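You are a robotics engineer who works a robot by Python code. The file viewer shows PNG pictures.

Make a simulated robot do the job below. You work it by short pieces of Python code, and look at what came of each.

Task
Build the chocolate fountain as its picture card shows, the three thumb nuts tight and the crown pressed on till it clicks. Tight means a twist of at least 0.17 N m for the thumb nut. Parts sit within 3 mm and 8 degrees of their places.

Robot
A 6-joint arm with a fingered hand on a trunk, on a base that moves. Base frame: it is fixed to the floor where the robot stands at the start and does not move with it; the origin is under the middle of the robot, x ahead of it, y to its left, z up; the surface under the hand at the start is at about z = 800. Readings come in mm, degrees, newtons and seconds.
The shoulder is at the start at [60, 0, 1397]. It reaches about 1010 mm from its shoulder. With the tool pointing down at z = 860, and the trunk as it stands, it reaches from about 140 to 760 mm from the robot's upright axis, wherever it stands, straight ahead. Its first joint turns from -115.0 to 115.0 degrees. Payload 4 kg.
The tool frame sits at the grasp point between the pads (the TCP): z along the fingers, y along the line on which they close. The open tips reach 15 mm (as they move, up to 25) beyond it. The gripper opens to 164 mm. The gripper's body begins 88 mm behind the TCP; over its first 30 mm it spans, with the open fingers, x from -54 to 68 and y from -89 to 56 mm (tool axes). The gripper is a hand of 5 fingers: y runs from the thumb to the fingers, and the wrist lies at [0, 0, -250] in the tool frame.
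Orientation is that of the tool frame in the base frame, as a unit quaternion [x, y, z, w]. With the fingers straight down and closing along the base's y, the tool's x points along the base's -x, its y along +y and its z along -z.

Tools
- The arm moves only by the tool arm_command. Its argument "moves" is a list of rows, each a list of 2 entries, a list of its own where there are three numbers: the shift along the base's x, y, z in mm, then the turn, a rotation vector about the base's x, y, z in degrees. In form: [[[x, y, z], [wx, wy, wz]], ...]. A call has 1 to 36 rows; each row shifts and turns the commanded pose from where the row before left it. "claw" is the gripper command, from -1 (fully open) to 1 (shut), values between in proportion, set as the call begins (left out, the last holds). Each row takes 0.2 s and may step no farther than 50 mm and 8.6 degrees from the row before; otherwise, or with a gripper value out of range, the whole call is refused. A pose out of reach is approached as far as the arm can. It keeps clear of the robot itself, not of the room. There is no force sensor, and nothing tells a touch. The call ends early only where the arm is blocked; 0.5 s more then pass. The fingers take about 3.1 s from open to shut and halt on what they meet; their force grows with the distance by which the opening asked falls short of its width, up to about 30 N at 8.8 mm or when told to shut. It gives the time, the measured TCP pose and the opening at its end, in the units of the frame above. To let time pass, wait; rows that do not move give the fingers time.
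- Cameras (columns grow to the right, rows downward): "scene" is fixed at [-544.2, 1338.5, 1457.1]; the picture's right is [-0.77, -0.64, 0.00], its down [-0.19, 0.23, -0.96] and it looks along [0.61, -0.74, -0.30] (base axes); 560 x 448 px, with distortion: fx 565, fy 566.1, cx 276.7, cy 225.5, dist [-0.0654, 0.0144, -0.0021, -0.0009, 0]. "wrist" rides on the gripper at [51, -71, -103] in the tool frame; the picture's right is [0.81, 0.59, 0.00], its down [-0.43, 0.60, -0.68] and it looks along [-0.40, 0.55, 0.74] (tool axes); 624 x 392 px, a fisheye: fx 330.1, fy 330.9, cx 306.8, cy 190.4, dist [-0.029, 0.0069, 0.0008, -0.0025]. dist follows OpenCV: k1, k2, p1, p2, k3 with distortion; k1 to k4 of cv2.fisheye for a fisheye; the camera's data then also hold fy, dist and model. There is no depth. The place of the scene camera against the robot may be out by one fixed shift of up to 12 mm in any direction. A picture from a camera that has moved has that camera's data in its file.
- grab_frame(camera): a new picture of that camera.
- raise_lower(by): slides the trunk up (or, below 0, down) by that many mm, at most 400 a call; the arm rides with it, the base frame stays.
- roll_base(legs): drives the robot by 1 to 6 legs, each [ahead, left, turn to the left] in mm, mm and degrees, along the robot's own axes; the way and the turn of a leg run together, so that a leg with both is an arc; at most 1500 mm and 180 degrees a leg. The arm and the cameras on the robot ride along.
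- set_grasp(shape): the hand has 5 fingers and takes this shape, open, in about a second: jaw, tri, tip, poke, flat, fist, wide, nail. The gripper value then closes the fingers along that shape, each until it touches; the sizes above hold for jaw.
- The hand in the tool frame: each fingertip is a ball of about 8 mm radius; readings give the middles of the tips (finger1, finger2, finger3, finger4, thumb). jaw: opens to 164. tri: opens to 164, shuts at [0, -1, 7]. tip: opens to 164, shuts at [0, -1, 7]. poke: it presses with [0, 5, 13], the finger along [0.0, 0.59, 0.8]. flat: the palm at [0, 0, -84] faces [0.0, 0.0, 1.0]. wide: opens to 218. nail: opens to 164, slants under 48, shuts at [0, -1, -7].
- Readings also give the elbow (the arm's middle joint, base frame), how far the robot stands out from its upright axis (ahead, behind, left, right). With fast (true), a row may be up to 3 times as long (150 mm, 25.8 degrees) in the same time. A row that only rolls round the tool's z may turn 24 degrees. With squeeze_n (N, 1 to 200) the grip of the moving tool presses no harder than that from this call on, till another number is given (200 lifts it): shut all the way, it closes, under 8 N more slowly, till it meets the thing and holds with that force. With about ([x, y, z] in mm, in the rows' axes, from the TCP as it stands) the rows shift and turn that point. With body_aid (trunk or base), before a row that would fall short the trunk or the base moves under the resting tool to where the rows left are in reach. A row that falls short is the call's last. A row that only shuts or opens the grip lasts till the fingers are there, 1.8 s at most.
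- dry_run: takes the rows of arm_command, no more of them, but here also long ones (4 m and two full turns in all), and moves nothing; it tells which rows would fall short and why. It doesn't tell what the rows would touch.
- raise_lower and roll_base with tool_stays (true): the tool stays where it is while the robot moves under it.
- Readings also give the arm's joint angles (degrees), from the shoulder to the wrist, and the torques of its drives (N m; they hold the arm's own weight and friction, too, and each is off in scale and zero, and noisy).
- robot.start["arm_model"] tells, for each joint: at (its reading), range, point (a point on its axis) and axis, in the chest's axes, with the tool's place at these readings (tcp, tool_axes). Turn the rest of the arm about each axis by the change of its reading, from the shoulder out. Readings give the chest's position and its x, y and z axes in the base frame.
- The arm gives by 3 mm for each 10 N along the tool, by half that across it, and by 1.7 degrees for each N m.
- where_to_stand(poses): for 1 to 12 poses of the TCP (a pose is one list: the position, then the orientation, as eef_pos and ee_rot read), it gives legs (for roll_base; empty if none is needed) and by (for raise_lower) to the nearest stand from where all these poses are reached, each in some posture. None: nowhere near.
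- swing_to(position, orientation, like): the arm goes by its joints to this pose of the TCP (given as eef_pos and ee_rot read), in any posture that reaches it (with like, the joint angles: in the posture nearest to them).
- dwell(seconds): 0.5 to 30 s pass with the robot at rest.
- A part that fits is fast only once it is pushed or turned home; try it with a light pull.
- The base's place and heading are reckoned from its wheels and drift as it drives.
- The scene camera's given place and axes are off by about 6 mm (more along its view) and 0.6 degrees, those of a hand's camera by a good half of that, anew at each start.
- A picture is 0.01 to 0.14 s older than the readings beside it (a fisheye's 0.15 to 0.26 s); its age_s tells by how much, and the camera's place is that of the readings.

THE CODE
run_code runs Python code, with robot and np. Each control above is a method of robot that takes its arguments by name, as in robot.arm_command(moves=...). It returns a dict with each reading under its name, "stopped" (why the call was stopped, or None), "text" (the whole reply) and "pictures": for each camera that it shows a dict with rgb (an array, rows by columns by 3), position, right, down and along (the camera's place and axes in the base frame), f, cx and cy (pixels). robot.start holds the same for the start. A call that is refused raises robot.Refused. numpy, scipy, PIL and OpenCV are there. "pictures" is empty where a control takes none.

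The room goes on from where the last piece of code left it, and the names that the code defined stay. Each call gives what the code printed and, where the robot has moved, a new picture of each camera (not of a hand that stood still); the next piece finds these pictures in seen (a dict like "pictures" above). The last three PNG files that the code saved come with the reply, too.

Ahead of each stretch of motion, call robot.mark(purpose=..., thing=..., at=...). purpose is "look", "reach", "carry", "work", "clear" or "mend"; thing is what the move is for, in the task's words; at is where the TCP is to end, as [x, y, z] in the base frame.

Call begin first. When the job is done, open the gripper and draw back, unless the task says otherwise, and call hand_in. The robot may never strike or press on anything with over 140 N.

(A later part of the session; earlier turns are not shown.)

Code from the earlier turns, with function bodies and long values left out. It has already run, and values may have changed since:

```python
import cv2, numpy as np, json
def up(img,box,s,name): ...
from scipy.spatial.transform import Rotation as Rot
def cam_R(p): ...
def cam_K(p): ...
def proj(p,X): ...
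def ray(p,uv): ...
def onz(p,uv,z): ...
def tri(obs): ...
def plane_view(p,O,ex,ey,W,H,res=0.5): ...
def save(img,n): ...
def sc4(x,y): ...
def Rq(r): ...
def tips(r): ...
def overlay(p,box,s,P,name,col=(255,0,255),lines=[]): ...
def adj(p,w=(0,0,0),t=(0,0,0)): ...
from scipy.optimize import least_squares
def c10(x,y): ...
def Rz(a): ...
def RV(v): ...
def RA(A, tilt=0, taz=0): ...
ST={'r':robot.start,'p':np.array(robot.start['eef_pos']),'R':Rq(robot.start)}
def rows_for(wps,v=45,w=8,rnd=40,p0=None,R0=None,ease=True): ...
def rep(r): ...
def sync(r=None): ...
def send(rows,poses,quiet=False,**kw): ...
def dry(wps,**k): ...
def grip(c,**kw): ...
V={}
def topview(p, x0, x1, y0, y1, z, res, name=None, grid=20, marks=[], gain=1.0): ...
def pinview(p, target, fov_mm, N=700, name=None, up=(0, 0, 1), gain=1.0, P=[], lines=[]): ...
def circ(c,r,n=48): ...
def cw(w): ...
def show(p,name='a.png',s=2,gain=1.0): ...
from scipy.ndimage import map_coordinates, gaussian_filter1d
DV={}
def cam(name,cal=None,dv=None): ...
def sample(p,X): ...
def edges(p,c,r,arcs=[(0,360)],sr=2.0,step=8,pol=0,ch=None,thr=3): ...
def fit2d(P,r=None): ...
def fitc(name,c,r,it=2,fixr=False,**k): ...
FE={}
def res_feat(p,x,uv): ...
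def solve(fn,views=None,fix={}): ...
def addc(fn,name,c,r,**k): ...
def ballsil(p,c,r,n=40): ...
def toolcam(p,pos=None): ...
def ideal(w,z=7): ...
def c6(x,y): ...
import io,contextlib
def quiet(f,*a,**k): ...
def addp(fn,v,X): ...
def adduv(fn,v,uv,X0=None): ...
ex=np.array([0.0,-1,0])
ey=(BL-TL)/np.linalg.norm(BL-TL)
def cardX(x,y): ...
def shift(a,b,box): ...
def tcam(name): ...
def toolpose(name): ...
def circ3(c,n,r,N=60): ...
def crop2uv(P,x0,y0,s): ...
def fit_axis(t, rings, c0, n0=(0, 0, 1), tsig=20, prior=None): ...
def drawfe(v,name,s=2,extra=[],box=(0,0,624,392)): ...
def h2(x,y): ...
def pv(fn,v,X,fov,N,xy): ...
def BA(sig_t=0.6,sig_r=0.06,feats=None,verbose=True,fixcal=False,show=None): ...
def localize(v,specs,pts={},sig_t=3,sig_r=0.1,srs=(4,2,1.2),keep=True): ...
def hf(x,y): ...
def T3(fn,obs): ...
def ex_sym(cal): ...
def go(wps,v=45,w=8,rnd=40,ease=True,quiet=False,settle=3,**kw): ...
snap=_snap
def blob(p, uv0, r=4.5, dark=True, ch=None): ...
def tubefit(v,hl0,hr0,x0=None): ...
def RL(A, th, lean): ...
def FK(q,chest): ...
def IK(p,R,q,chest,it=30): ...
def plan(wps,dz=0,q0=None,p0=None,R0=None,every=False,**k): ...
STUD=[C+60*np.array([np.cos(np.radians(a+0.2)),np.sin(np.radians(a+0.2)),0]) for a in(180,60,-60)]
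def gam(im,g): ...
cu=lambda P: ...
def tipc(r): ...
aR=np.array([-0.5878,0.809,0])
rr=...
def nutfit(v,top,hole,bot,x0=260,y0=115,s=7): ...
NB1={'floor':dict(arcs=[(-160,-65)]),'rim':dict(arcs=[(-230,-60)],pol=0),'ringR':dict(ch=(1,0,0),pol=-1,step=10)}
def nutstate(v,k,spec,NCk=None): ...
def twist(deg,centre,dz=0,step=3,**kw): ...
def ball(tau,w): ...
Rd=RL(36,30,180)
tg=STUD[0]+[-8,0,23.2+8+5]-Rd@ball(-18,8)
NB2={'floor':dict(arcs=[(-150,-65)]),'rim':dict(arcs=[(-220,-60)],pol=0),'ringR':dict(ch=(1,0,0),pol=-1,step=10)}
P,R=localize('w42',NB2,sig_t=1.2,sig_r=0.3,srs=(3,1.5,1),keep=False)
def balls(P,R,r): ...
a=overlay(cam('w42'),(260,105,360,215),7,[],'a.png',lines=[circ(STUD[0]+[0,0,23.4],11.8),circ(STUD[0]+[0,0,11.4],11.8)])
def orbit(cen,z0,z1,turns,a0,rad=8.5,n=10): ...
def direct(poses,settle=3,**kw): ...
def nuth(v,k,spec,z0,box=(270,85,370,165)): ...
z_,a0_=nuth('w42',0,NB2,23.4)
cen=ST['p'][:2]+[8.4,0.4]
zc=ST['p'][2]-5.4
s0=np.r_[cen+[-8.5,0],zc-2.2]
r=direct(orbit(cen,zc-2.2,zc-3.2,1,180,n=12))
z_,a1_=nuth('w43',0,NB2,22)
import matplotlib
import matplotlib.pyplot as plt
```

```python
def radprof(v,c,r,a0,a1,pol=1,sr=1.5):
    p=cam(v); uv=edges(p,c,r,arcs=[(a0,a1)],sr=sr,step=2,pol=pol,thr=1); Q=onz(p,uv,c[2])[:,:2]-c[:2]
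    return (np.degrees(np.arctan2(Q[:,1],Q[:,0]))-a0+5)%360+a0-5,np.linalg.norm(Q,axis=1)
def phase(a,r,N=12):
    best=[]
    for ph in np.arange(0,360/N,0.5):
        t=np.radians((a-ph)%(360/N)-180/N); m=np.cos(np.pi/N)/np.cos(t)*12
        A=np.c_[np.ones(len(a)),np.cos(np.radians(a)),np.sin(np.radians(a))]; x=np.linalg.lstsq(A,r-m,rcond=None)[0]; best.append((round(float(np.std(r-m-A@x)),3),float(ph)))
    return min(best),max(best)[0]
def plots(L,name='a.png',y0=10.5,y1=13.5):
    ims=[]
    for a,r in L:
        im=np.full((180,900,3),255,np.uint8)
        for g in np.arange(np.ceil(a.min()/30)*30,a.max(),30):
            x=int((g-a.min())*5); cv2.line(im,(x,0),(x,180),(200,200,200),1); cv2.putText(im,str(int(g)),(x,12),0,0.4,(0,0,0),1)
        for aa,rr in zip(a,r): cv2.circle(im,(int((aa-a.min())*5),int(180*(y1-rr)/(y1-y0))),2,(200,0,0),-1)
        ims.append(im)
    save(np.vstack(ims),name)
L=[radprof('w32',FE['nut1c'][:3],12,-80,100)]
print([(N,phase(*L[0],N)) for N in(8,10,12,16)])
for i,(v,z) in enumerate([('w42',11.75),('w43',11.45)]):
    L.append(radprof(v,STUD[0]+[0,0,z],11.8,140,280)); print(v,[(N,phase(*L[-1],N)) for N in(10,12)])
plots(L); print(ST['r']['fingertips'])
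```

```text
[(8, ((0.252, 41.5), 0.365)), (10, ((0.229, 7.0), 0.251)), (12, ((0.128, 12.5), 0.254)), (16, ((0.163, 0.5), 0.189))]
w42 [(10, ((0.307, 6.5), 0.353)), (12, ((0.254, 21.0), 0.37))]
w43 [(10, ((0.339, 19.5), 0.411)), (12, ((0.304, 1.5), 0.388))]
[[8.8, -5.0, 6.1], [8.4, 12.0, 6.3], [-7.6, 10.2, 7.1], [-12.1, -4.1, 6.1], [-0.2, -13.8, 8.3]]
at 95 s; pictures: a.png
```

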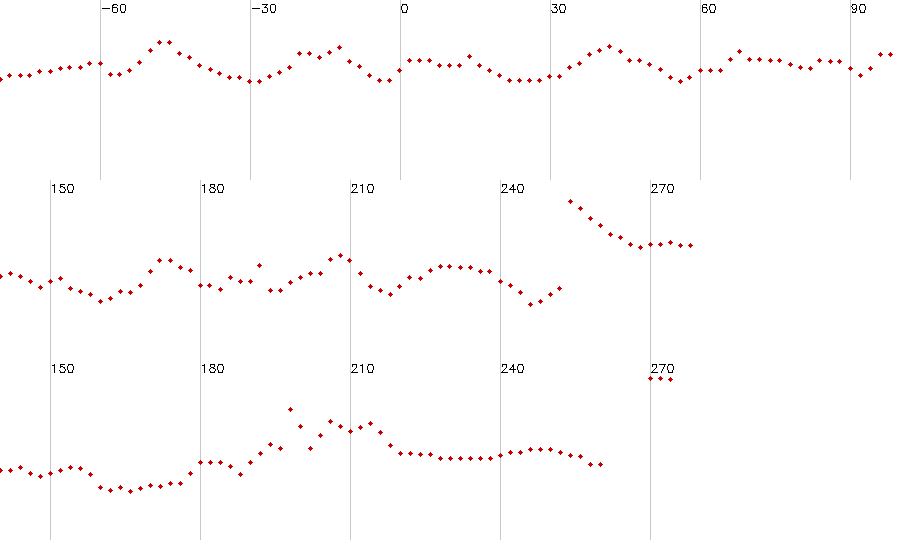

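```python
z0=ST['p'][2]
r=direct(orbit(cen+[-0.8,0],z0,z0-1.0,2,180,rad=10,n=12)); print(r['fingertips'])
snap('w44'); z_,a2_=nuth('w44',0,NB2,21.5); save(np.hstack([a1_,a2_]),'a.png')
L=[radprof('w44',STUD[0]+[0,0,z_],11.8,150,255)]; print(phase(*L[0])); plots(L,'b.png')
```

```text
t 100.6 pos [408.2, 302.2, 934.1] err [-0.2 -0.7  5. ] [ 0.2 -0.2 -0.4] grip 8.4 stop None
  J [-53.6, 57.6, 0.0, 120.2, -123.2, 28.9, 104.8] T [-1.91, -17.13, -0.01, -0.2, -0.17, -1.06, 0.08]
[[9.4, -4.0, 4.7], [5.9, 10.4, 6.0], [-7.6, 10.2, 7.1], [-12.2, -3.9, 6.6], [-0.2, -13.4, 6.9]]
w44 dv [-0.02  0.17 -0.86  0.91 -0.34 -0.94] {'floor': (22, 22, 0.09), 'rim': (45, 46, 0.09)} tcp [408.7 300.8 932.2] cmd [408.4 302.9 929.1]
nut bottom over floor 11.45 [10.3 11.1 11.4 11.7 10.3 10.4 11.4 11.6 12.  12.1 11.7] balls [[-8.9, -0.9, 32.2], [-2.7, -13.0, 33.4]]
((0.507, 14.0), 0.568)
at 101 s; pictures: scene, wrist, a.png, b.png
```

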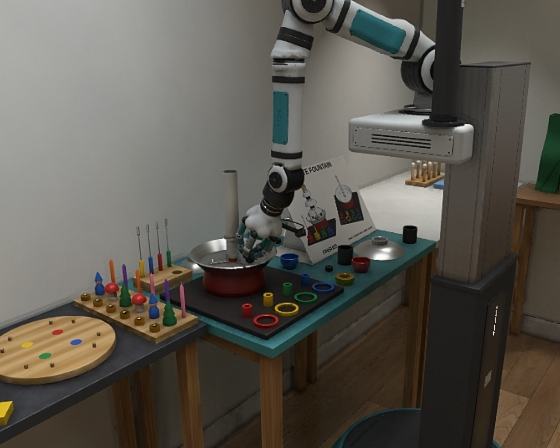

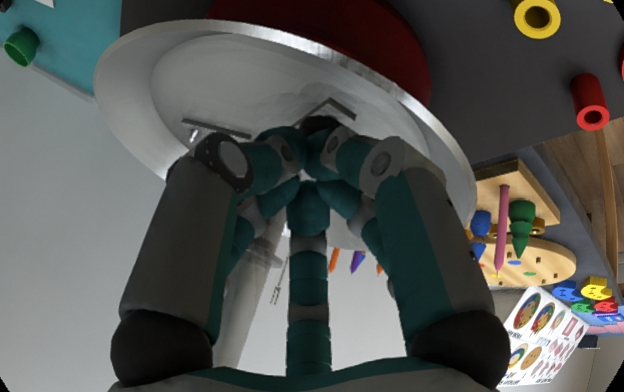

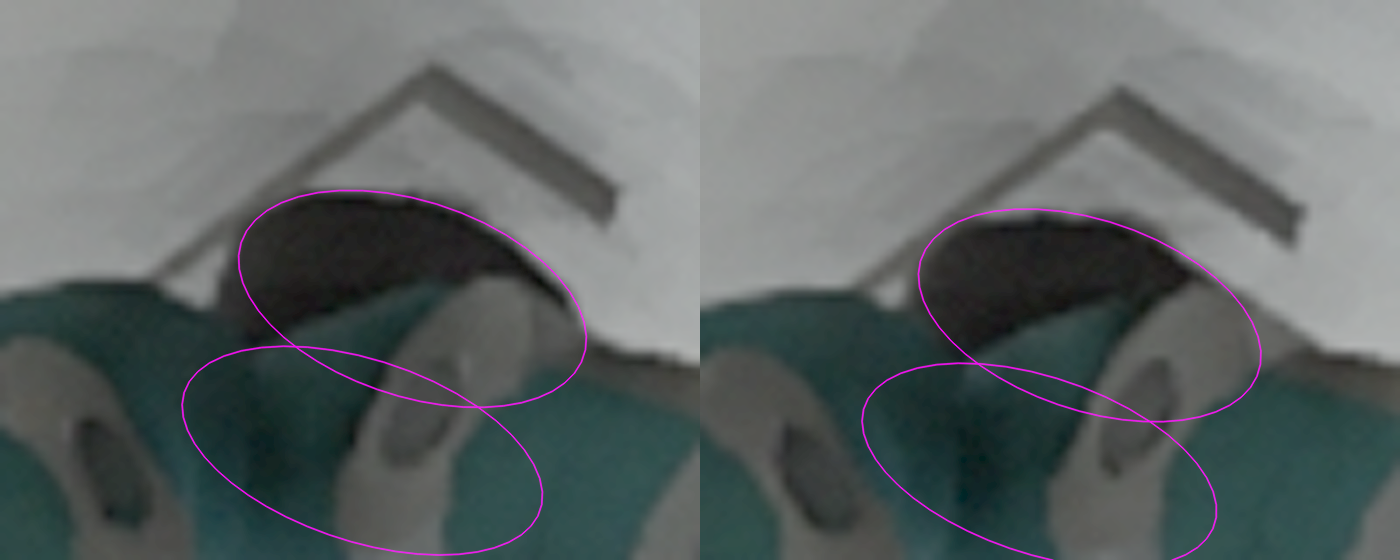

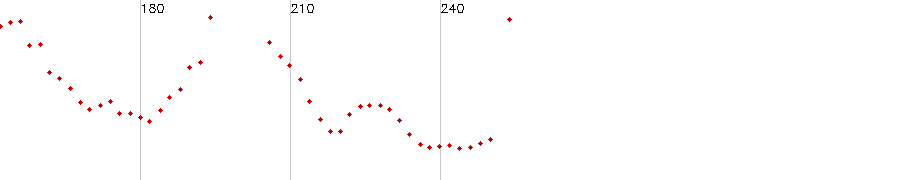

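```python
robot.mark(purpose='mend',thing='thumb nut',at=[410,303,916])
Rh=RL(36,19,180); RC=np.array([0,0,6.5])+1.6*aR   # ring centre, tool frame
OFF=np.array([1.0,1.6,-0.3])   # command minus seen
tg=STUD[0]+[0,0,18.3]-Rh@RC+OFF; print(tg)
r=go([(ST['p']+[0,0,12],None)],v=12,settle=0,quiet=True)
r=go([(tg+[0,0,24],Rh)],w=4,settle=1,claw=cw(34),quiet=True)
r=go([(tg,None)],v=9); print(r['fingertips'])
snap('w45'); z_,a3_=nuth('w45',0,NB1,23.5,box=(260,115,360,205)); P,R=toolpose('w45'); print('ring',P+R@RC-STUD[0])
```

```text
[409.98466304 302.60167413 915.19969312]
t 104.5 pos [410.7, 301.5, 919.3] err [ 0.7 -1.1  4.1] [-0.1  0.4 -0.3] grip 33.5 stop None
  J [-48.1, 57.5, 0.0, 116.0, -113.8, 15.1, 89.4] T [-1.54, -17.91, -0.53, -0.47, -0.14, -0.65, 0.07]
[[20.7, -6.3, 5.4], [14.4, 19.1, 6.1], [-13.9, 19.7, 6.2], [-24.1, -8.5, 7.2], [0.6, -24.9, 7.0]]
w45 dv [-0.03 -0.08 -0.07  0.86 -2.28 -1.66] {'floor': (27, 30, 0.15), 'rim': (37, 42, 0.19), 'ringR': (16, 16, 0.1)} tcp [411.2 299.5 917.6] cmd [410.  302.6 915.2]
nut bottom over floor 13.5 [15.2 16.9 15.9 16.7 15.8 13.5 11.5 11.3 11.2 11.5 10.8] balls [[-18.6, -1.0, 14.5], [-5.6, -24.9, 17.3]]
ring [ 2.20918514 -1.48385108 20.36144082]
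at 104 s; pictures: scene, wrist, a.png
```

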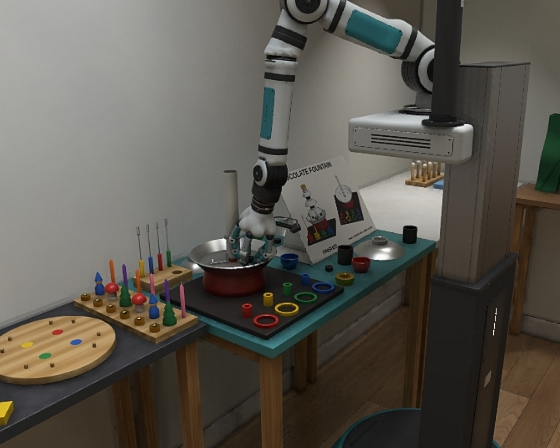

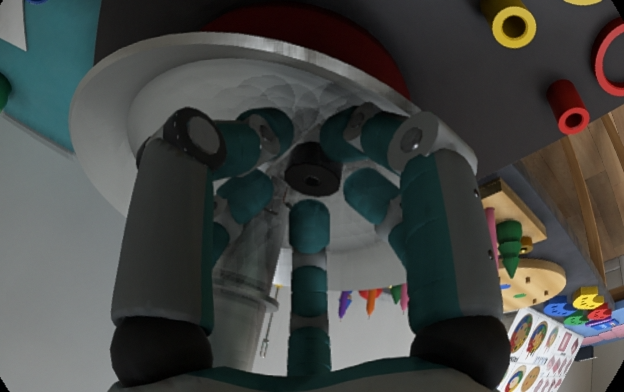

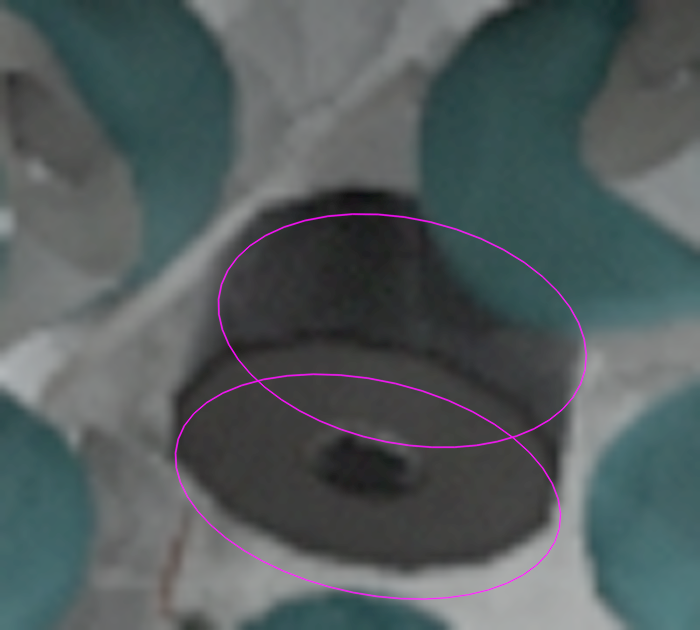

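```python
t=tcam('w41')
def onfinger(uv,tau,off):
    e=np.array([np.cos(np.radians(tau)),np.sin(np.radians(tau)),0]); n=np.array([-e[1],e[0],0]); d=ray(t,uv)[0]; o=t['position']-1.6*aR
    sg=np.sign(o@n); X=o+d*((sg*off-o@n)/(d@n)); return np.round([X@e,X[2]],1)
a=overlay(tcam('w41'),(300,70,520,392),3,[],'a.png'); b=overlay(tcam('w41'),(90,70,310,392),3,[],'a.png'); save(gam(np.hstack([b,a]),1.4),'a.png')
for off in(8,10,12):
    print(off,'f1 PIP',onfinger((423,133),-18,off),'DIP',onfinger((369,110),-18,off),'thumb PIP',onfinger((200,133),-90,off),'DIP',onfinger((264,132),-90,off))
print(V['w41']['r']['fingertips'])
up(V['s42']['rgb'],(235,215,290,275),16,'b.png')
```

```text
8 f1 PIP [ 57.7 -38.7] DIP [44.6 -8.7] thumb PIP [ 56.4 -37.2] DIP [ 36.  -11.5]
10 f1 PIP [ 58.4 -41.5] DIP [ 45.9 -12.8] thumb PIP [ 57.2 -40.1] DIP [ 37.7 -15.5]
12 f1 PIP [ 59.1 -44.3] DIP [ 47.1 -16.9] thumb PIP [ 58. -43.] DIP [ 39.4 -19.6]
[[24.6, -8.2, 7.4], [14.5, 19.3, 5.8], [-15.3, 20.9, 6.5], [-24.9, -8.1, 6.7], [0.4, -25.9, 6.4]]
at 104 s; pictures: a.png, b.png
```

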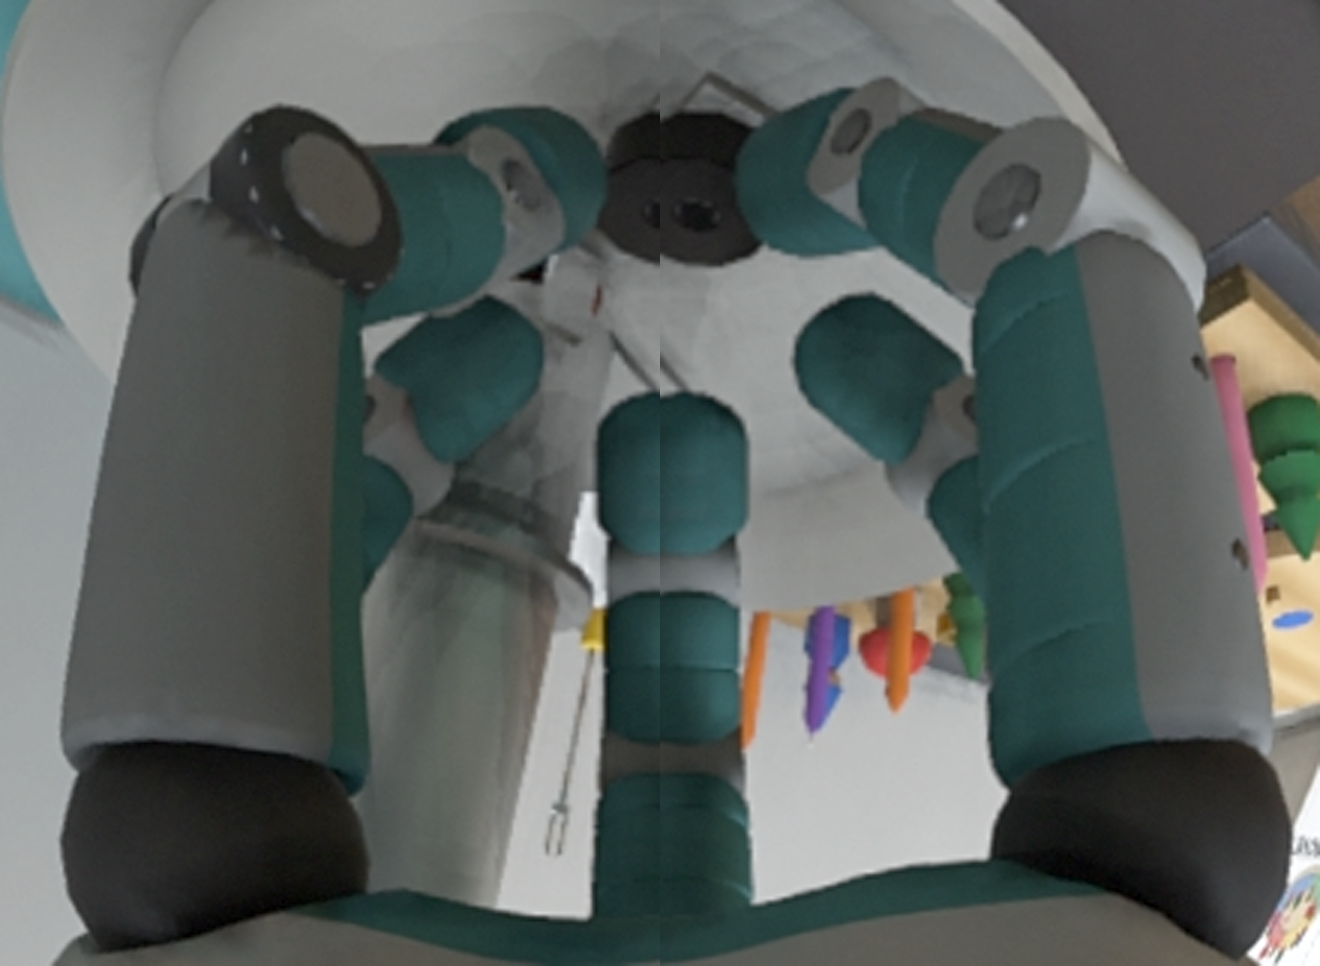

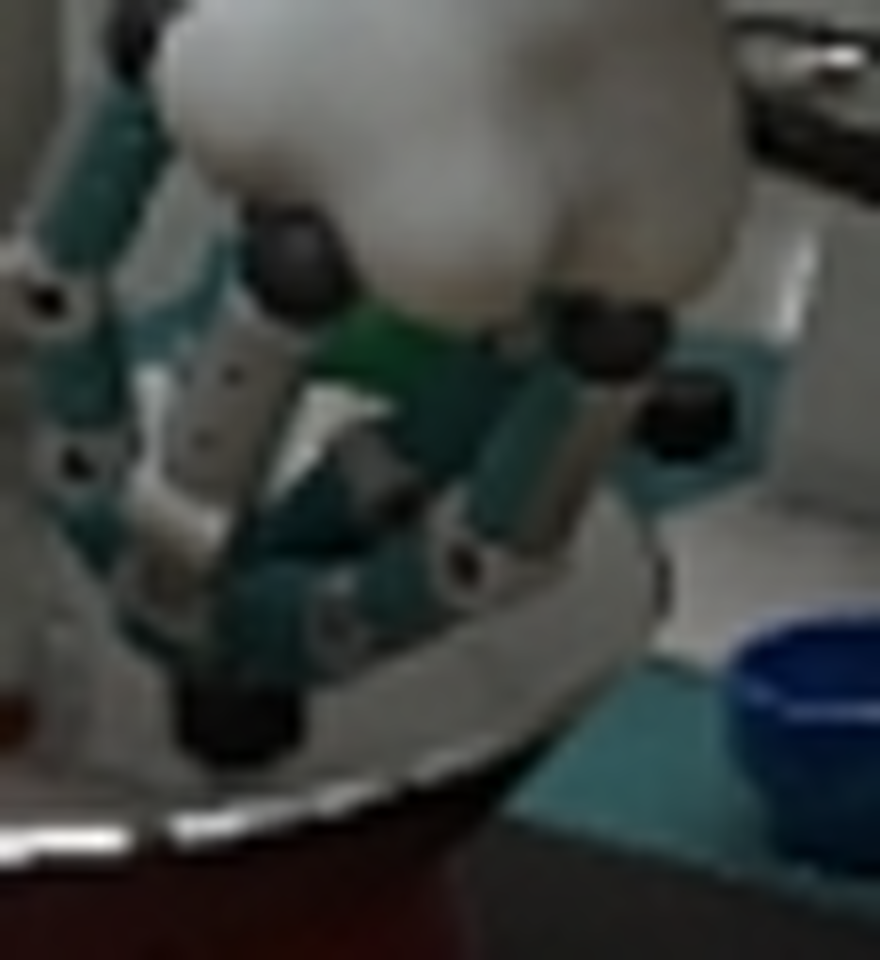

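```python
BETA=[180,60,-60]; AK=[36,-84,156]
def capose(k,h,yaw,th=13,out=0,off=None):
    R=RL(AK[k]+yaw,th,BETA[k]+yaw); b=np.radians(BETA[k])
    return STUD[k]+[out*np.cos(b),out*np.sin(b),h]-R@RC+(OFF if off is None else off),R
def nutz(v,k,spec,z0,draw=None):
    P,R=localize(v,spec,sig_t=1.2,sig_r=0.3,srs=(2,1.2,1),keep=False); p=cam(v)
    d=p['position']-STUD[k]; az=np.degrees(np.arctan2(d[1],d[0])); c=STUD[k]+[0,0,z0]
    uv=edges(p,c,11.8,arcs=[(az+120,az+240)],sr=2.5,step=3,pol=1,thr=2)
    f=lambda x: np.linalg.norm(onz(p,uv,x[0])[:,:2]-c[:2],axis=1)-11.8
    s=least_squares(f,[c[2]],loss='cauchy',f_scale=0.3); zt=s.x[0]-STUD[k][2]
    Q=onz(p,uv,s.x[0])[:,:2]-c[:2]; a=(np.degrees(np.arctan2(Q[:,1],Q[:,0]))-az)%360+az; ok=np.abs(s.fun)<0.9
    print('nut top',round(zt,2),'n',ok.sum(),'phase',phase(a[ok],np.linalg.norm(Q,axis=1)[ok]),'ring',np.round(P+R@RC-STUD[k],1))
    im=gam(overlay(p,(260,115,360,215),5,[],'a.png',lines=[circ(STUD[k]+[0,0,zt],11.8)]),1.8); save(im,'a.png'); return zt,im
robot.mark(purpose='work',thing='thumb nut',at=[411,303,917])
r=go([capose(0,19,9)],w=4,claw=cw(31))
snap('w46'); z_,i0=nutz('w46',0,NB1,23.5)
Z=[[0,0,0],[0,0,0]]
def stroke(k,h0,h1,a0=9,a1=-10,sq=12,op=31,back=True,pre=3,settle=0,hb=None,n=3):
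    cur=(ST['p'].copy(),ST['R'].copy())
    r=direct([cur]*pre+[capose(k,h0+(h1-h0)*i/n,a0+(a1-a0)*i/n) for i in range(1,n+1)],settle=settle,claw=1,squeeze_n=sq,quiet=True)
    print('t',r['t'],'grip',r['grip_width'],'err',np.round(np.array(r['eef_pos'])-ST['p'],1),'T',r['joint torques'])
    if back:
        cur=(ST['p'].copy(),ST['R'].copy()); hb=h1 if hb is None else hb
        r2=direct([cur]*2+[capose(k,hb,a1+(a0-a1)*i/3) for i in range(1,4)],settle=0,claw=cw(op),quiet=True)
        print('   back t',r2['t'],'grip',r2['grip_width'],'T',r2['joint torques'])
    return r
for i in range(4): stroke(0,19,19)
r=robot.dwell(seconds=0.5); ST['r']=r
snap('w47'); z_,i1=nutz('w47',0,NB1,23.3); save(np.hstack([i0,i1]),'a.png')
```

```text
t 106.1 pos [410.7, 302.1, 918.9] err [-0.1 -0.1  2.7] [-0.  -0.1 -0.2] grip 30.2 stop None
  J [-44.7, 56.8, 0.0, 114.9, -108.8, 7.9, 72.2] T [-0.39, -21.69, -0.38, -2.82, -0.07, 0.3, -0.04]
w46 dv [-0.08 -0.07  0.04 -0.9  -3.22 -0.37] {'floor': (26, 26, 0.13), 'rim': (31, 31, 0.14), 'ringR': (27, 27, 0.12)} tcp [411.7 299.9 917.5] cmd [410.8 302.2 916.2]
nut top 23.31 n 34 phase ((0.194, 13.5), 0.33) ring [ 1.9 -0.7 20. ]
t 108.2 grip 19.9 err [-2.6 -0.7  0.6] T [-1.06, -19.73, -0.55, -0.05, 0.03, -0.02, 0.07]
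   back t 110.5 grip 32.1 T [0.09, -21.78, -0.33, -1.86, -0.09, 0.23, 0.08]
t 112.6 grip 21.1 err [-2.7 -2.5  0.9] T [0.0, -21.08, -0.1, -1.87, -0.15, 0.47, 0.08]
   back t 115.0 grip 30.8 T [-0.56, -20.32, -0.27, -3.36, -0.08, 0.3, 0.07]
t 117.3 grip 19.9 err [-2.3 -1.   3.4] T [0.75, -21.57, -0.46, -3.46, -0.18, 0.51, 0.15]
   back t 119.5 grip 30.9 T [-0.62, -20.65, -0.7, -3.0, -0.11, 0.22, 0.04]
t 121.5 grip 20.3 err [ 1.6 -2.5  0.6] T [-2.6, -20.87, -0.22, -2.82, 0.02, -0.34, 0.03]
   back t 123.7 grip 30.9 T [-0.54, -21.36, -0.79, -2.55, -0.06, 0.33, 0.06]
w47 dv [ 0.08 -0.1   0.05 -0.02 -2.83  0.43] {'floor': (29, 29, 0.2), 'rim': (40, 41, 0.1), 'ringR': (29, 29, 0.12)} tcp [410.3 299.4 917.1] cmd [410.8 302.2 916.2]
nut top 23.37 n 40 phase ((0.251, 0.0), 0.364) ring [ 0.5 -1.3 19.6]
at 124 s; pictures: scene, wrist, a.png
```

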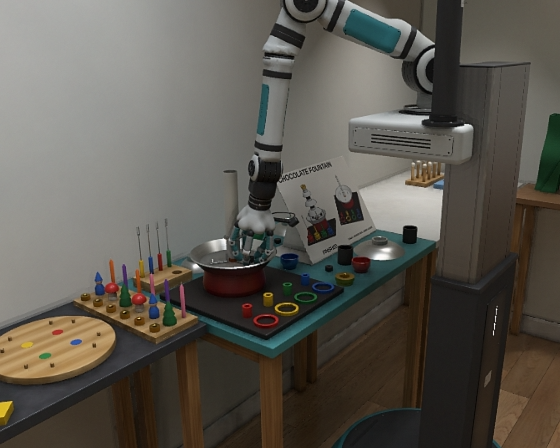

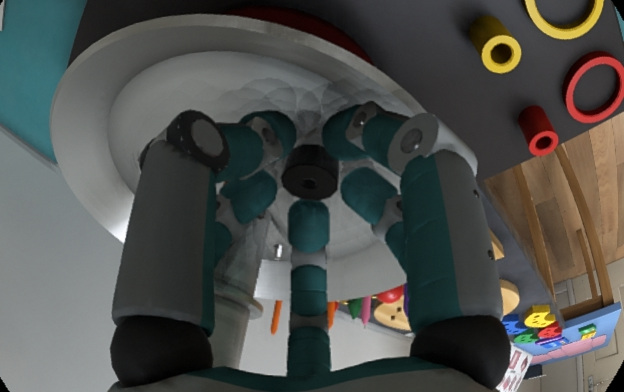

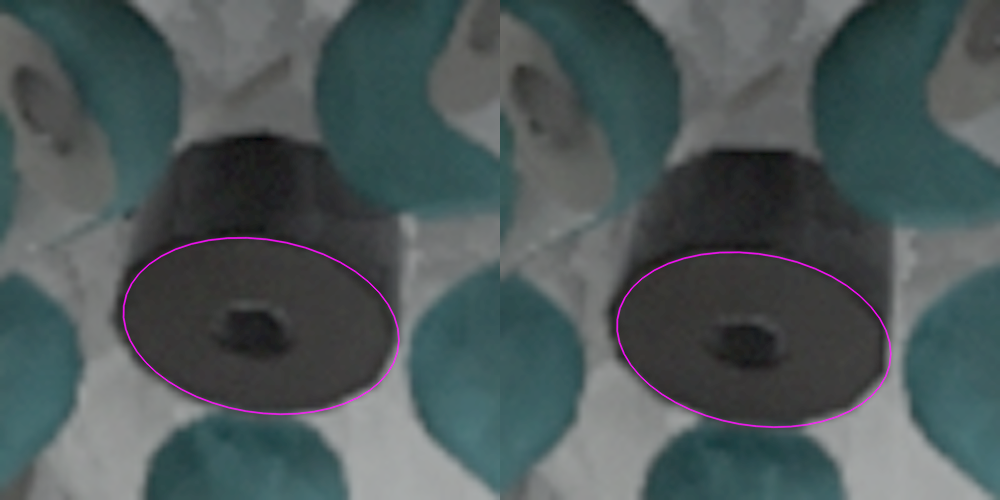

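```python
ims=[]
for v in('w2','w32','w35'):
    X=FE['cS']+([0,0,0] if v=='w2' else [5,0,0])
    ims.append(gam(plane_view(cam(v),X-ex*45-ey*30,ex,ey,90,50,0.09),1.2))
save(np.vstack(ims),'a.png')
```

```text
at 124 s; pictures: a.png
```

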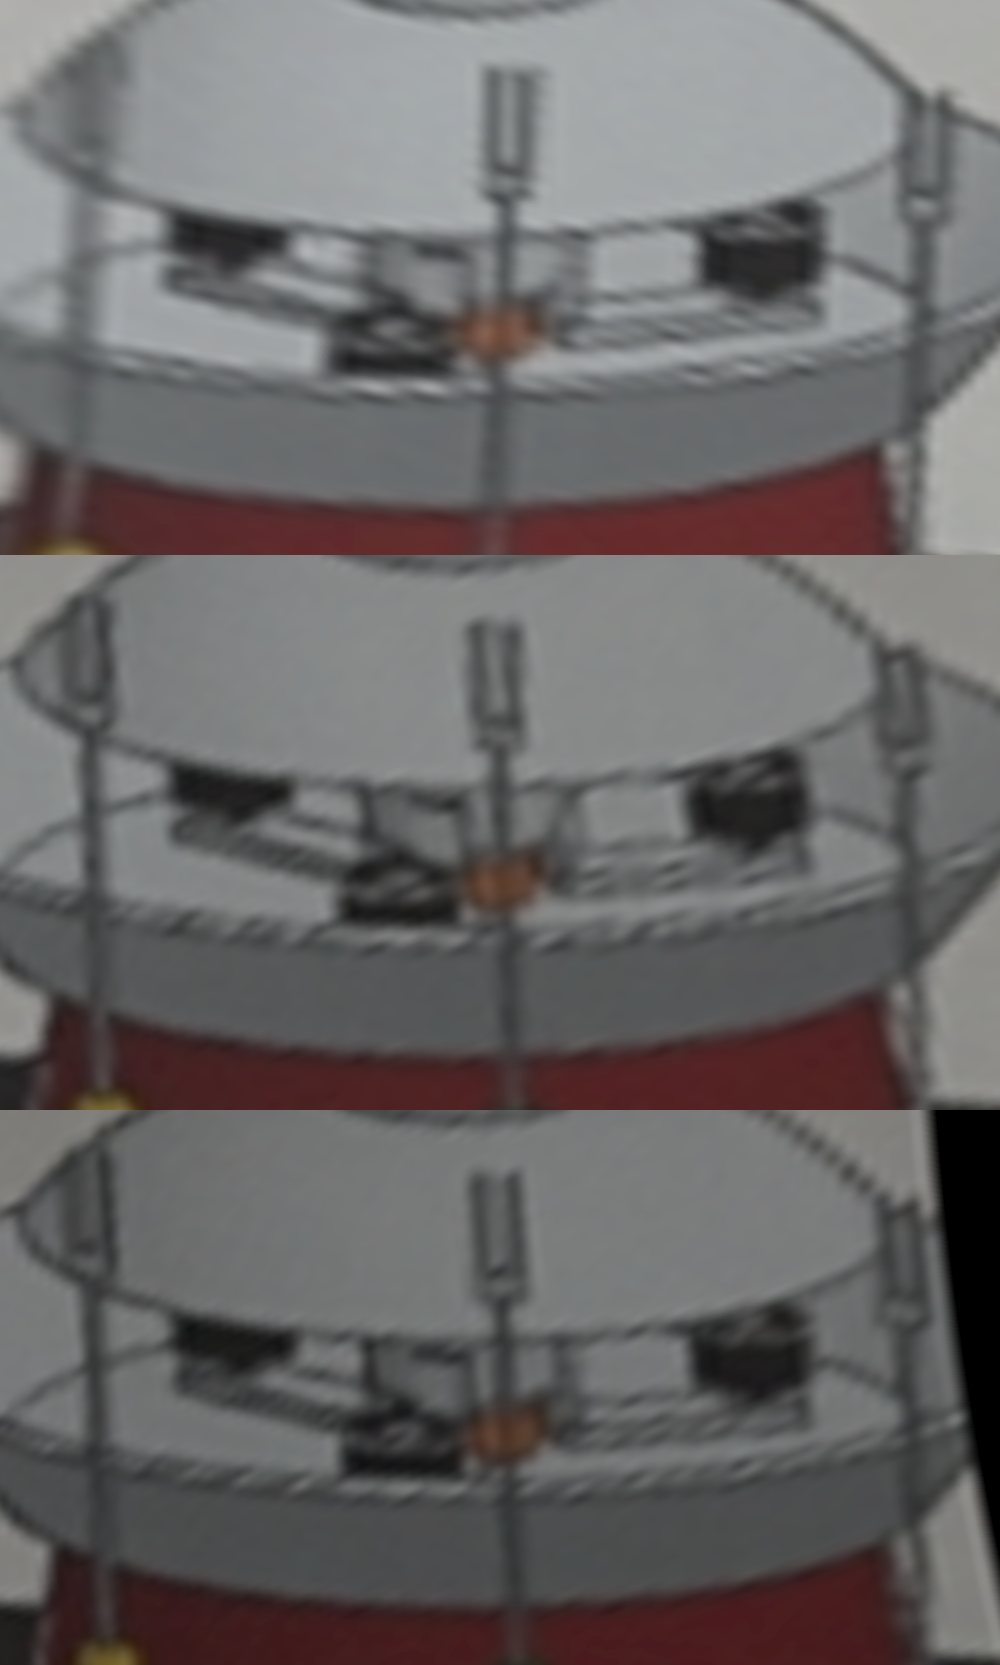

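```python
def hula(k,h,cycles,e=8,n=10,th=13,off=None,lift=0.9,drop=0,zin=0.25):
    # counter-clockwise circling of the cage rolls the nut clockwise
    p0,R0=capose(k,h,0,th,off=off); b=np.radians(BETA[k]); L=[]; N=cycles*n
    for i in range(N+1):
        a=b+2*np.pi*(i/n+0.25); o=e*np.cos(a-b)
        L.append((p0+[e*np.cos(a),e*np.sin(a),(lift*o if o>0 else zin*o)-drop*i/N],R0))
    return [(p0,R0)]+L+[(p0-[0,0,drop],R0)]
OFF=np.array([0.4,2.4,-0.8])
r=go([capose(0,19.5,0)],w=4,settle=0,quiet=True)
r=direct(hula(0,19.5,3)); print(r['fingertips'])
snap('w48'); z_,i2=nutz('w48',0,NB1,22.8); save(np.hstack([i1,i2]),'a.png')
```

```text
t 132.6 pos [408.4, 303.1, 916.6] err [-1.6 -0.3  0.4] [-0.2  0.2  0.2] grip 30.5 stop None
  J [-45.9, 57.2, 0.0, 113.8, -90.5, 9.3, 63.5] T [0.26, -21.35, -0.65, -2.88, -0.23, 0.28, 0.07]
[[22.3, -7.8, 6.6], [13.3, 19.2, 6.8], [-13.6, 18.7, 6.6], [-21.8, -7.4, 7.2], [0.5, -24.3, 6.6]]
w48 dv [ 0.04 -0.12 -0.03 -0.04 -1.18 -1.06] {'floor': (27, 27, 0.2), 'rim': (40, 44, 0.12), 'ringR': (24, 24, 0.1)} tcp [410.  300.9 916.6] cmd [410.  303.4 916.2]
nut top 23.2 n 36 phase ((0.201, 28.0), 0.27) ring [ 0.4 -0.1 19.1]
at 133 s; pictures: scene, wrist, a.png
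```

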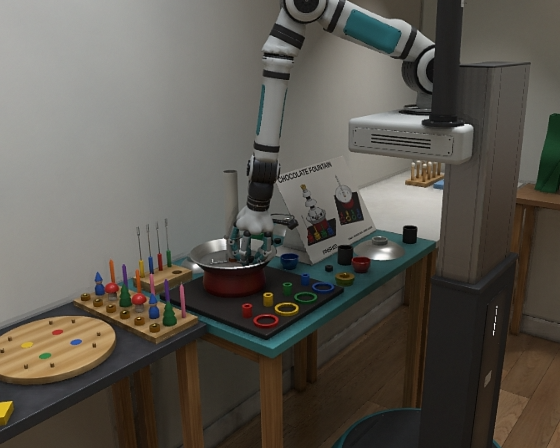

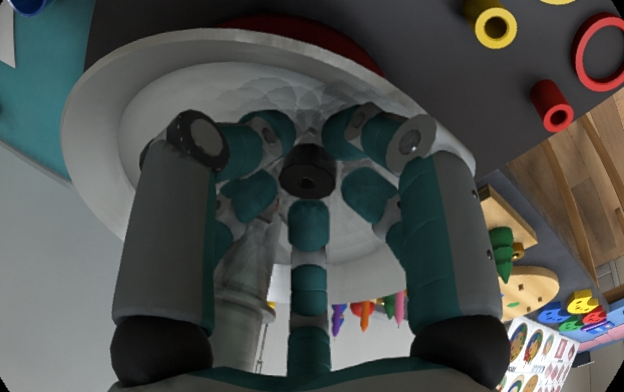

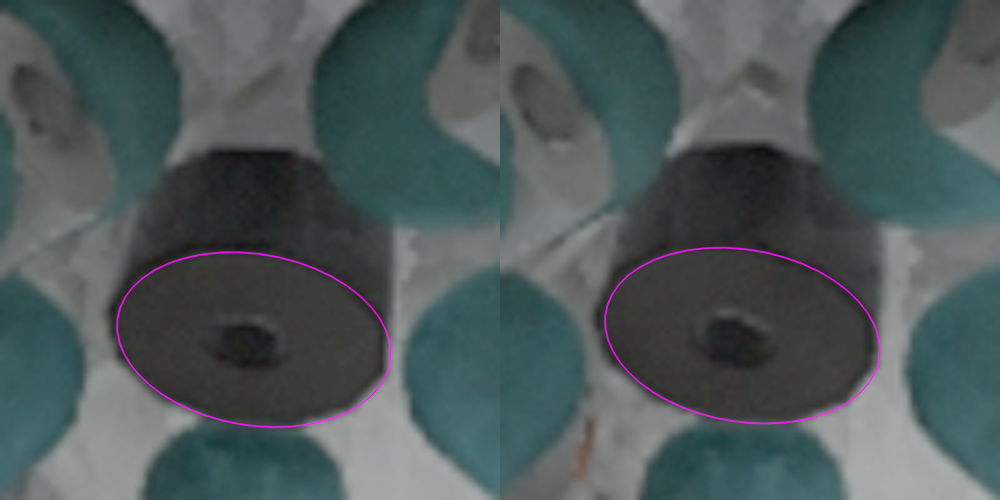

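```python
L=hula(0,19.5,1,e=8.5,n=16)[1:]
ims=[]
for i in range(0,8):
    r=direct([L[i]],settle=2,quiet=True); print(i,np.round(L[i][0]-capose(0,19.5,0)[0],1),'T',r['joint torques'],'tips r',np.round(np.linalg.norm(np.array(r['fingertips'])[:,:2],axis=1),1))
    snap('tmp%d'%i); 
    with contextlib.redirect_stdout(io.StringIO()) as f: z_,im=nutz('tmp%d'%i,0,NB1,23.2)
    print('   ',f.getvalue().split('\n')[-2]); ims.append(gam(cv2.resize(V['tmp%d'%i]['rgb'][110:220,250:370],None,fx=3.5,fy=3.5,interpolation=cv2.INTER_CUBIC),2.0))
save(np.vstack([np.hstack(ims[:4]),np.hstack(ims[4:])]),'a.png')
```

```text
0 [ 0.  -8.5  0. ] T [0.6, -19.92, -0.66, -2.56, -0.08, 0.69, 0.07] tips r [23.6 26.5 23.1 23.  24.3]
    nut top 23.21 n 35 phase ((0.227, 24.0), 0.368) ring [ 0.3 -7.7 20.6]
1 [ 3.3 -7.9 -0.8] T [1.89, -20.08, -0.51, -2.49, -0.14, 1.24, 0.1] tips r [23.6 24.5 23.1 23.  24.3]
    nut top 23.2 n 39 phase ((0.254, 23.0), 0.313) ring [ 2.4 -7.  19.7]
2 [ 6.  -6.  -1.5] T [2.5, -20.11, -0.4, -3.15, -0.13, 1.49, 0.03] tips r [24.  24.3 23.1 23.  24.3]
    nut top 23.17 n 40 phase ((0.232, 21.0), 0.355) ring [ 4.  -5.5 18.2]
3 [ 7.9 -3.3 -2. ] T [1.84, -20.98, -0.29, -3.57, -0.23, 1.34, 0.12] tips r [25.5 23.2 23.1 23.  24.3]
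    nut top 23.13 n 40 phase ((0.228, 18.5), 0.289) ring [ 5.5 -3.8 17. ]
4 [ 8.5  0.  -2.1] T [0.86, -22.79, 0.0, -5.75, -0.26, 0.65, 0.01] tips r [24.8 22.2 23.1 23.  24.3]
    nut top 23.16 n 40 phase ((0.225, 20.0), 0.339) ring [ 5.8 -1.9 16.6]
5 [ 7.9  3.3 -2. ] T [0.47, -23.24, -0.1, -5.03, -0.38, 0.46, 0.07] tips r [23.9 23.9 23.1 23.  24.3]
    nut top 23.13 n 38 phase ((0.173, 10.5), 0.289) ring [ 5.5  1.7 16.5]
6 [ 6.   6.  -1.5] T [0.57, -23.89, -0.18, -6.01, -0.33, 0.21, 0.11] tips r [22.7 23.9 23.1 23.  25.7]
    nut top 23.66 n 40 phase ((0.104, 2.0), 0.246) ring [ 4.2  5.5 17.2]
7 [ 3.3  7.9 -0.8] T [-1.42, -23.16, -0.09, -5.58, -0.15, -0.63, 0.1] tips r [21.5 23.9 23.1 23.  25.7]
    nut top 23.42 n 39 phase ((0.102, 27.0), 0.28) ring [ 2.3  5.6 17.3]
at 140 s; pictures: scene, wrist, a.png
```

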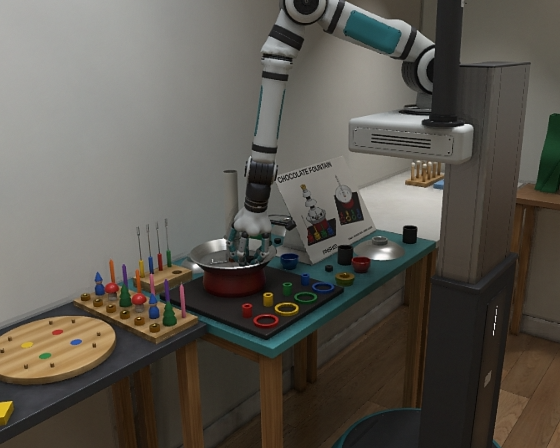

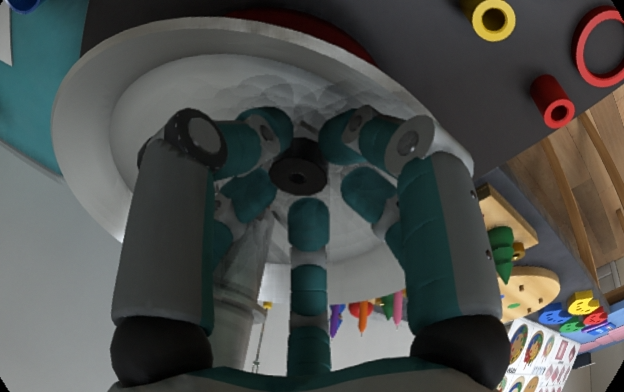

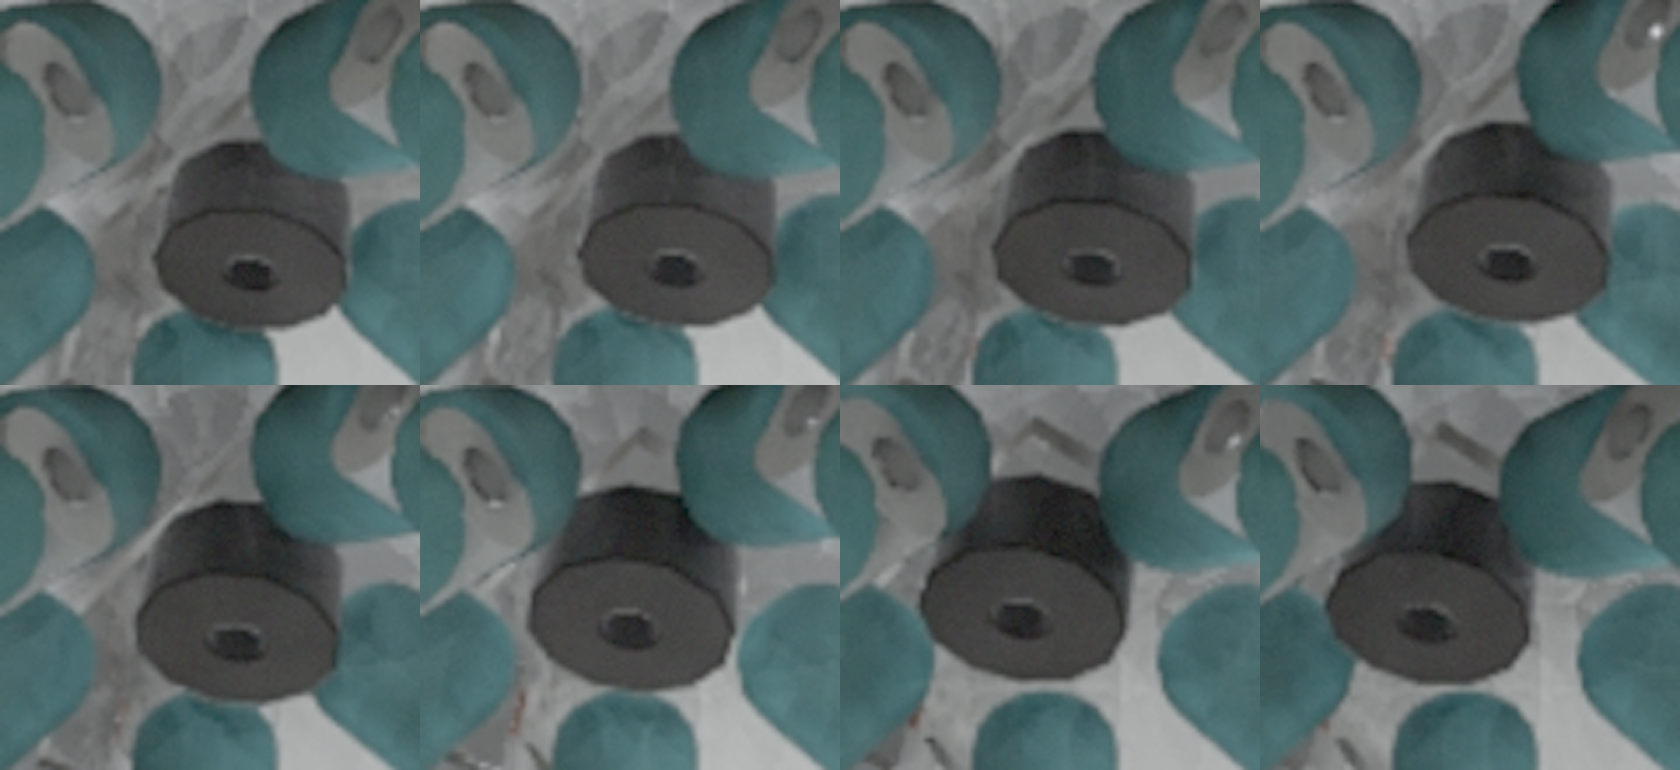

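```python
L=hula(0,18,2,e=8.5,n=12,lift=0.45,zin=0.15)[1:]
ph=[27.0]
for i in range(6,19):
    r=direct([L[i]],settle=1,quiet=True,**({'claw':cw(26)} if i==6 else {})); snap('tmp')
    DV.pop('tmp',None)
    with contextlib.redirect_stdout(io.StringIO()) as f: z_,im=nutz('tmp',0,NB1,23.0)
    print(i,np.round(L[i][0]-capose(0,18,0)[0],1),'T',r['joint torques'],r['grip_width'],np.round(np.linalg.norm(np.array(r['fingertips'])[:,:2],axis=1),1),f.getvalue().split('\n')[-2])
```

```text
6 [0.  8.5 0. ] T [-3.67, -23.93, -0.65, -5.26, -0.08, -1.34, 0.04] 30.0 [15.9 11.6 14.7 20.4 23.1] nut top 23.12 n 27 phase ((0.366, 28.5), 0.412) ring [ 0.6  4.9 16.2]
7 [-4.2  7.4  1.9] T [-5.21, -23.15, -0.72, -2.72, 0.01, -2.18, 0.12] 29.2 [16.9 11.6 15.2 20.9 23.1] nut top 22.85 n 28 phase ((0.487, 15.0), 0.509) ring [-0.3  4.7 17.2]
8 [-7.4  4.2  3.3] T [-3.93, -21.9, -0.22, 0.84, 0.31, -1.58, 0.06] 29.0 [15.5 12.7 16.1 21.3 22. ] nut top 23.23 n 24 phase ((0.303, 18.0), 0.372) ring [-1.7  4.4 18.5]
9 [-8.5  0.   3.8] T [-2.04, -20.35, 0.07, 4.15, 0.29, -0.71, 0.12] 28.5 [15.5 14.1 17.  21.8 21.1] nut top 23.14 n 27 phase ((0.343, 5.0), 0.366) ring [-2.3  3.2 19.3]
10 [-7.4 -4.2  3.3] T [-0.24, -15.28, -0.18, 3.18, 0.38, -0.34, 0.1] 28.6 [16.5 16.8 18.4 18.4 17.7] nut top 23.13 n 35 phase ((0.468, 16.5), 0.567) ring [-2.3  0.4 21.3]
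11 [-4.2 -7.4  1.9] T [2.92, -15.38, 0.11, 2.15, 0.18, 0.97, 0.05] 29.1 [16.4 19.2 16.3 15.3 16.1] nut top 22.03 n 21 phase ((0.368, 25.0), 0.528) ring [-2.1 -2.8 24.5]
12 [ 0.  -8.5  0. ] T [5.55, -13.68, -0.68, 0.72, 0.25, 2.61, 0.02] 29.1 [16.8 21.1 17.1 14.3 15. ] nut top 22.0 n 21 phase ((0.384, 28.5), 0.461) ring [-0.8 -3.3 24.1]
13 [ 4.2 -7.4 -0.6] T [7.15, -15.37, -0.33, -1.04, 0.12, 3.37, -0.06] 28.8 [17.6 19.  16.1 13.3 15. ] nut top 23.02 n 17 phase ((0.201, 1.0), 0.367) ring [ 0.3 -3.5 24. ]
14 [ 7.4 -4.2 -1.1] T [6.38, -16.97, -0.34, -6.02, -0.57, 3.45, 0.07] 29.8 [19.3 20.1 14.5 12.4 15.5] nut top 22.87 n 20 phase ((0.364, 4.5), 0.488) ring [ 1.  -3.  23.9]
15 [ 8.5  0.  -1.3] T [4.07, -18.22, -0.46, -7.64, -0.55, 2.03, 0.01] 30.0 [19.5 18.8 14.5 13.1 17.2] nut top 21.93 n 21 phase ((0.49, 6.0), 0.544) ring [ 1.5 -2.1 23.9]
16 [ 7.4  4.2 -1.1] T [0.61, -18.23, -0.66, -9.47, -0.59, 0.11, 0.12] 30.1 [18.3 17.7 13.7 14.2 19. ] nut top 22.53 n 18 phase ((0.521, 7.5), 0.665) ring [ 1.5 -1.3 23.9]
17 [ 4.2  7.4 -0.6] T [-2.76, -17.08, 0.04, -9.01, -0.45, -1.87, 0.07] 30.3 [18.3 16.8 13.2 15.8 19. ] nut top 22.88 n 19 phase ((0.296, 10.0), 0.363) ring [ 1.  -0.2 23.9]
18 [0.  8.5 0. ] T [-5.9, -17.45, -0.16, -6.84, -0.25, -3.58, 0.04] 30.3 [18.1 16.1 13.4 16.3 19. ] nut top 21.66 n 20 phase ((0.359, 27.0), 0.48) ring [ 0.2  0.6 24. ]
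at 150 s; pictures: scene, wrist, a.png
```

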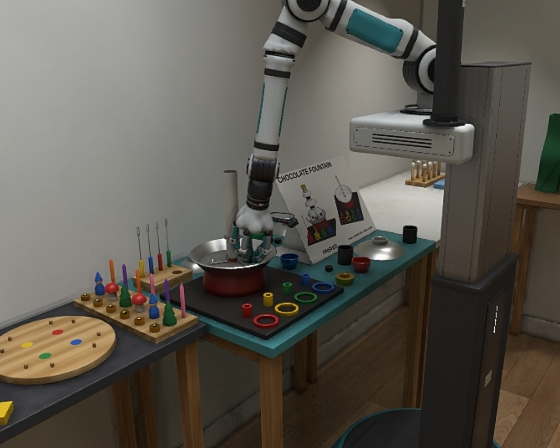

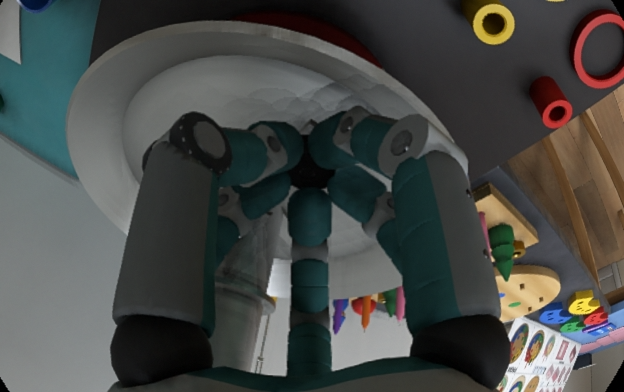

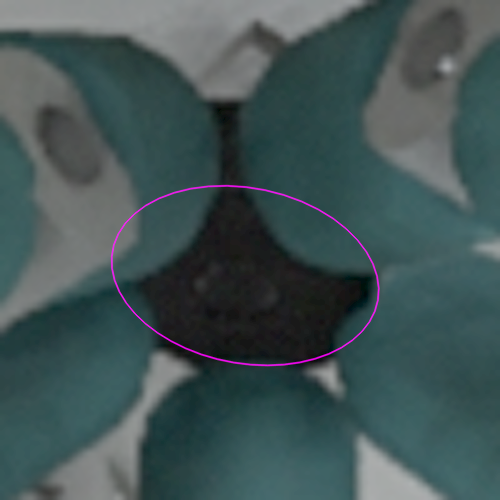

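```python
robot.mark(purpose='mend',thing='thumb nut',at=[410,303,917])
r=go([capose(0,22,0)],v=5,settle=1,quiet=True)
r=grip(cw(33))
r=go([capose(0,18.8,0)],v=5,settle=2)
snap('w49'); snap('s49','scene'); z_,i0=nutz('w49',0,NB1,22.8)
print([shift('s32','s49',bx) for bx in[(205,270,260,296),(250,300,335,330)]])
r=grip(cw(27.5)); snap('w50'); z_,i1=nutz('w50',0,NB1,22.8); save(np.hstack([i0,i1]),'a.png')
```

```text
t 151.3 pos [407.0, 303.0, 922.3] err [-3.  -0.4  3.6] [-0.3  0.1 -0.1] grip 31.6 stop None
  J [-46.0, 56.4, 0.0, 114.3, -88.5, 9.5, 61.7] T [0.31, -19.73, -0.22, -3.67, -0.28, 0.06, 0.07]
  tips [[17.3, -8.2, 4.2], [9.7, 15.0, 5.5], [-9.1, 11.6, 1.2], [-14.0, -7.3, 2.0], [-0.5, -18.6, 4.3]]
t 152.4 pos [408.1, 303.0, 920.6] err [-1.9 -0.4  5.1] [-0.3  0.  -0.1] grip 33.4 stop None
  J [-46.0, 56.7, 0.0, 114.1, -88.9, 9.5, 62.1] T [-0.18, -17.88, -0.36, -3.3, -0.25, 0.22, 0.05]
w49 dv [ 0.02 -0.07  0.06  0.49 -1.93 -0.73] {'floor': (29, 29, 0.21), 'rim': (44, 48, 0.18), 'ringR': (25, 25, 0.11)} tcp [409.4 300.8 920.9] cmd [410.  303.4 915.5]
nut top 23.05 n 26 phase ((0.405, 2.0), 0.478) ring [-0.1 -0.3 23.4]
[array([0.26, 0.13, 0.98]), array([-0.03,  0.01,  1.  ])]
t 153.1 pos [409.2, 301.9, 917.4] err [-0.8 -1.5  1.9] [-0.3  0.3 -0.1] grip 31.1 stop None
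  J [-45.8, 57.0, 0.0, 113.9, -89.1, 9.3, 62.1] T [-0.24, -20.3, -0.11, -3.23, -0.18, 0.01, 0.0]
  tips [[18.0, -6.6, 3.9], [10.2, 14.7, 4.1], [-9.5, 14.5, 4.0], [-15.3, -8.2, 3.3], [-0.3, -19.1, 4.1]]
w50 dv [-0.01 -0.1  -0.01 -0.85 -2.12  0.39] {'floor': (28, 29, 0.14), 'rim': (42, 46, 0.14), 'ringR': (24, 24, 0.19)} tcp [410.3 300.8 918.5] cmd [410.  303.4 915.5]
nut top 23.35 n 34 phase ((0.21, 17.0), 0.297) ring [ 0.7 -0.2 20.9]
at 153 s; pictures: scene, wrist, a.png
```

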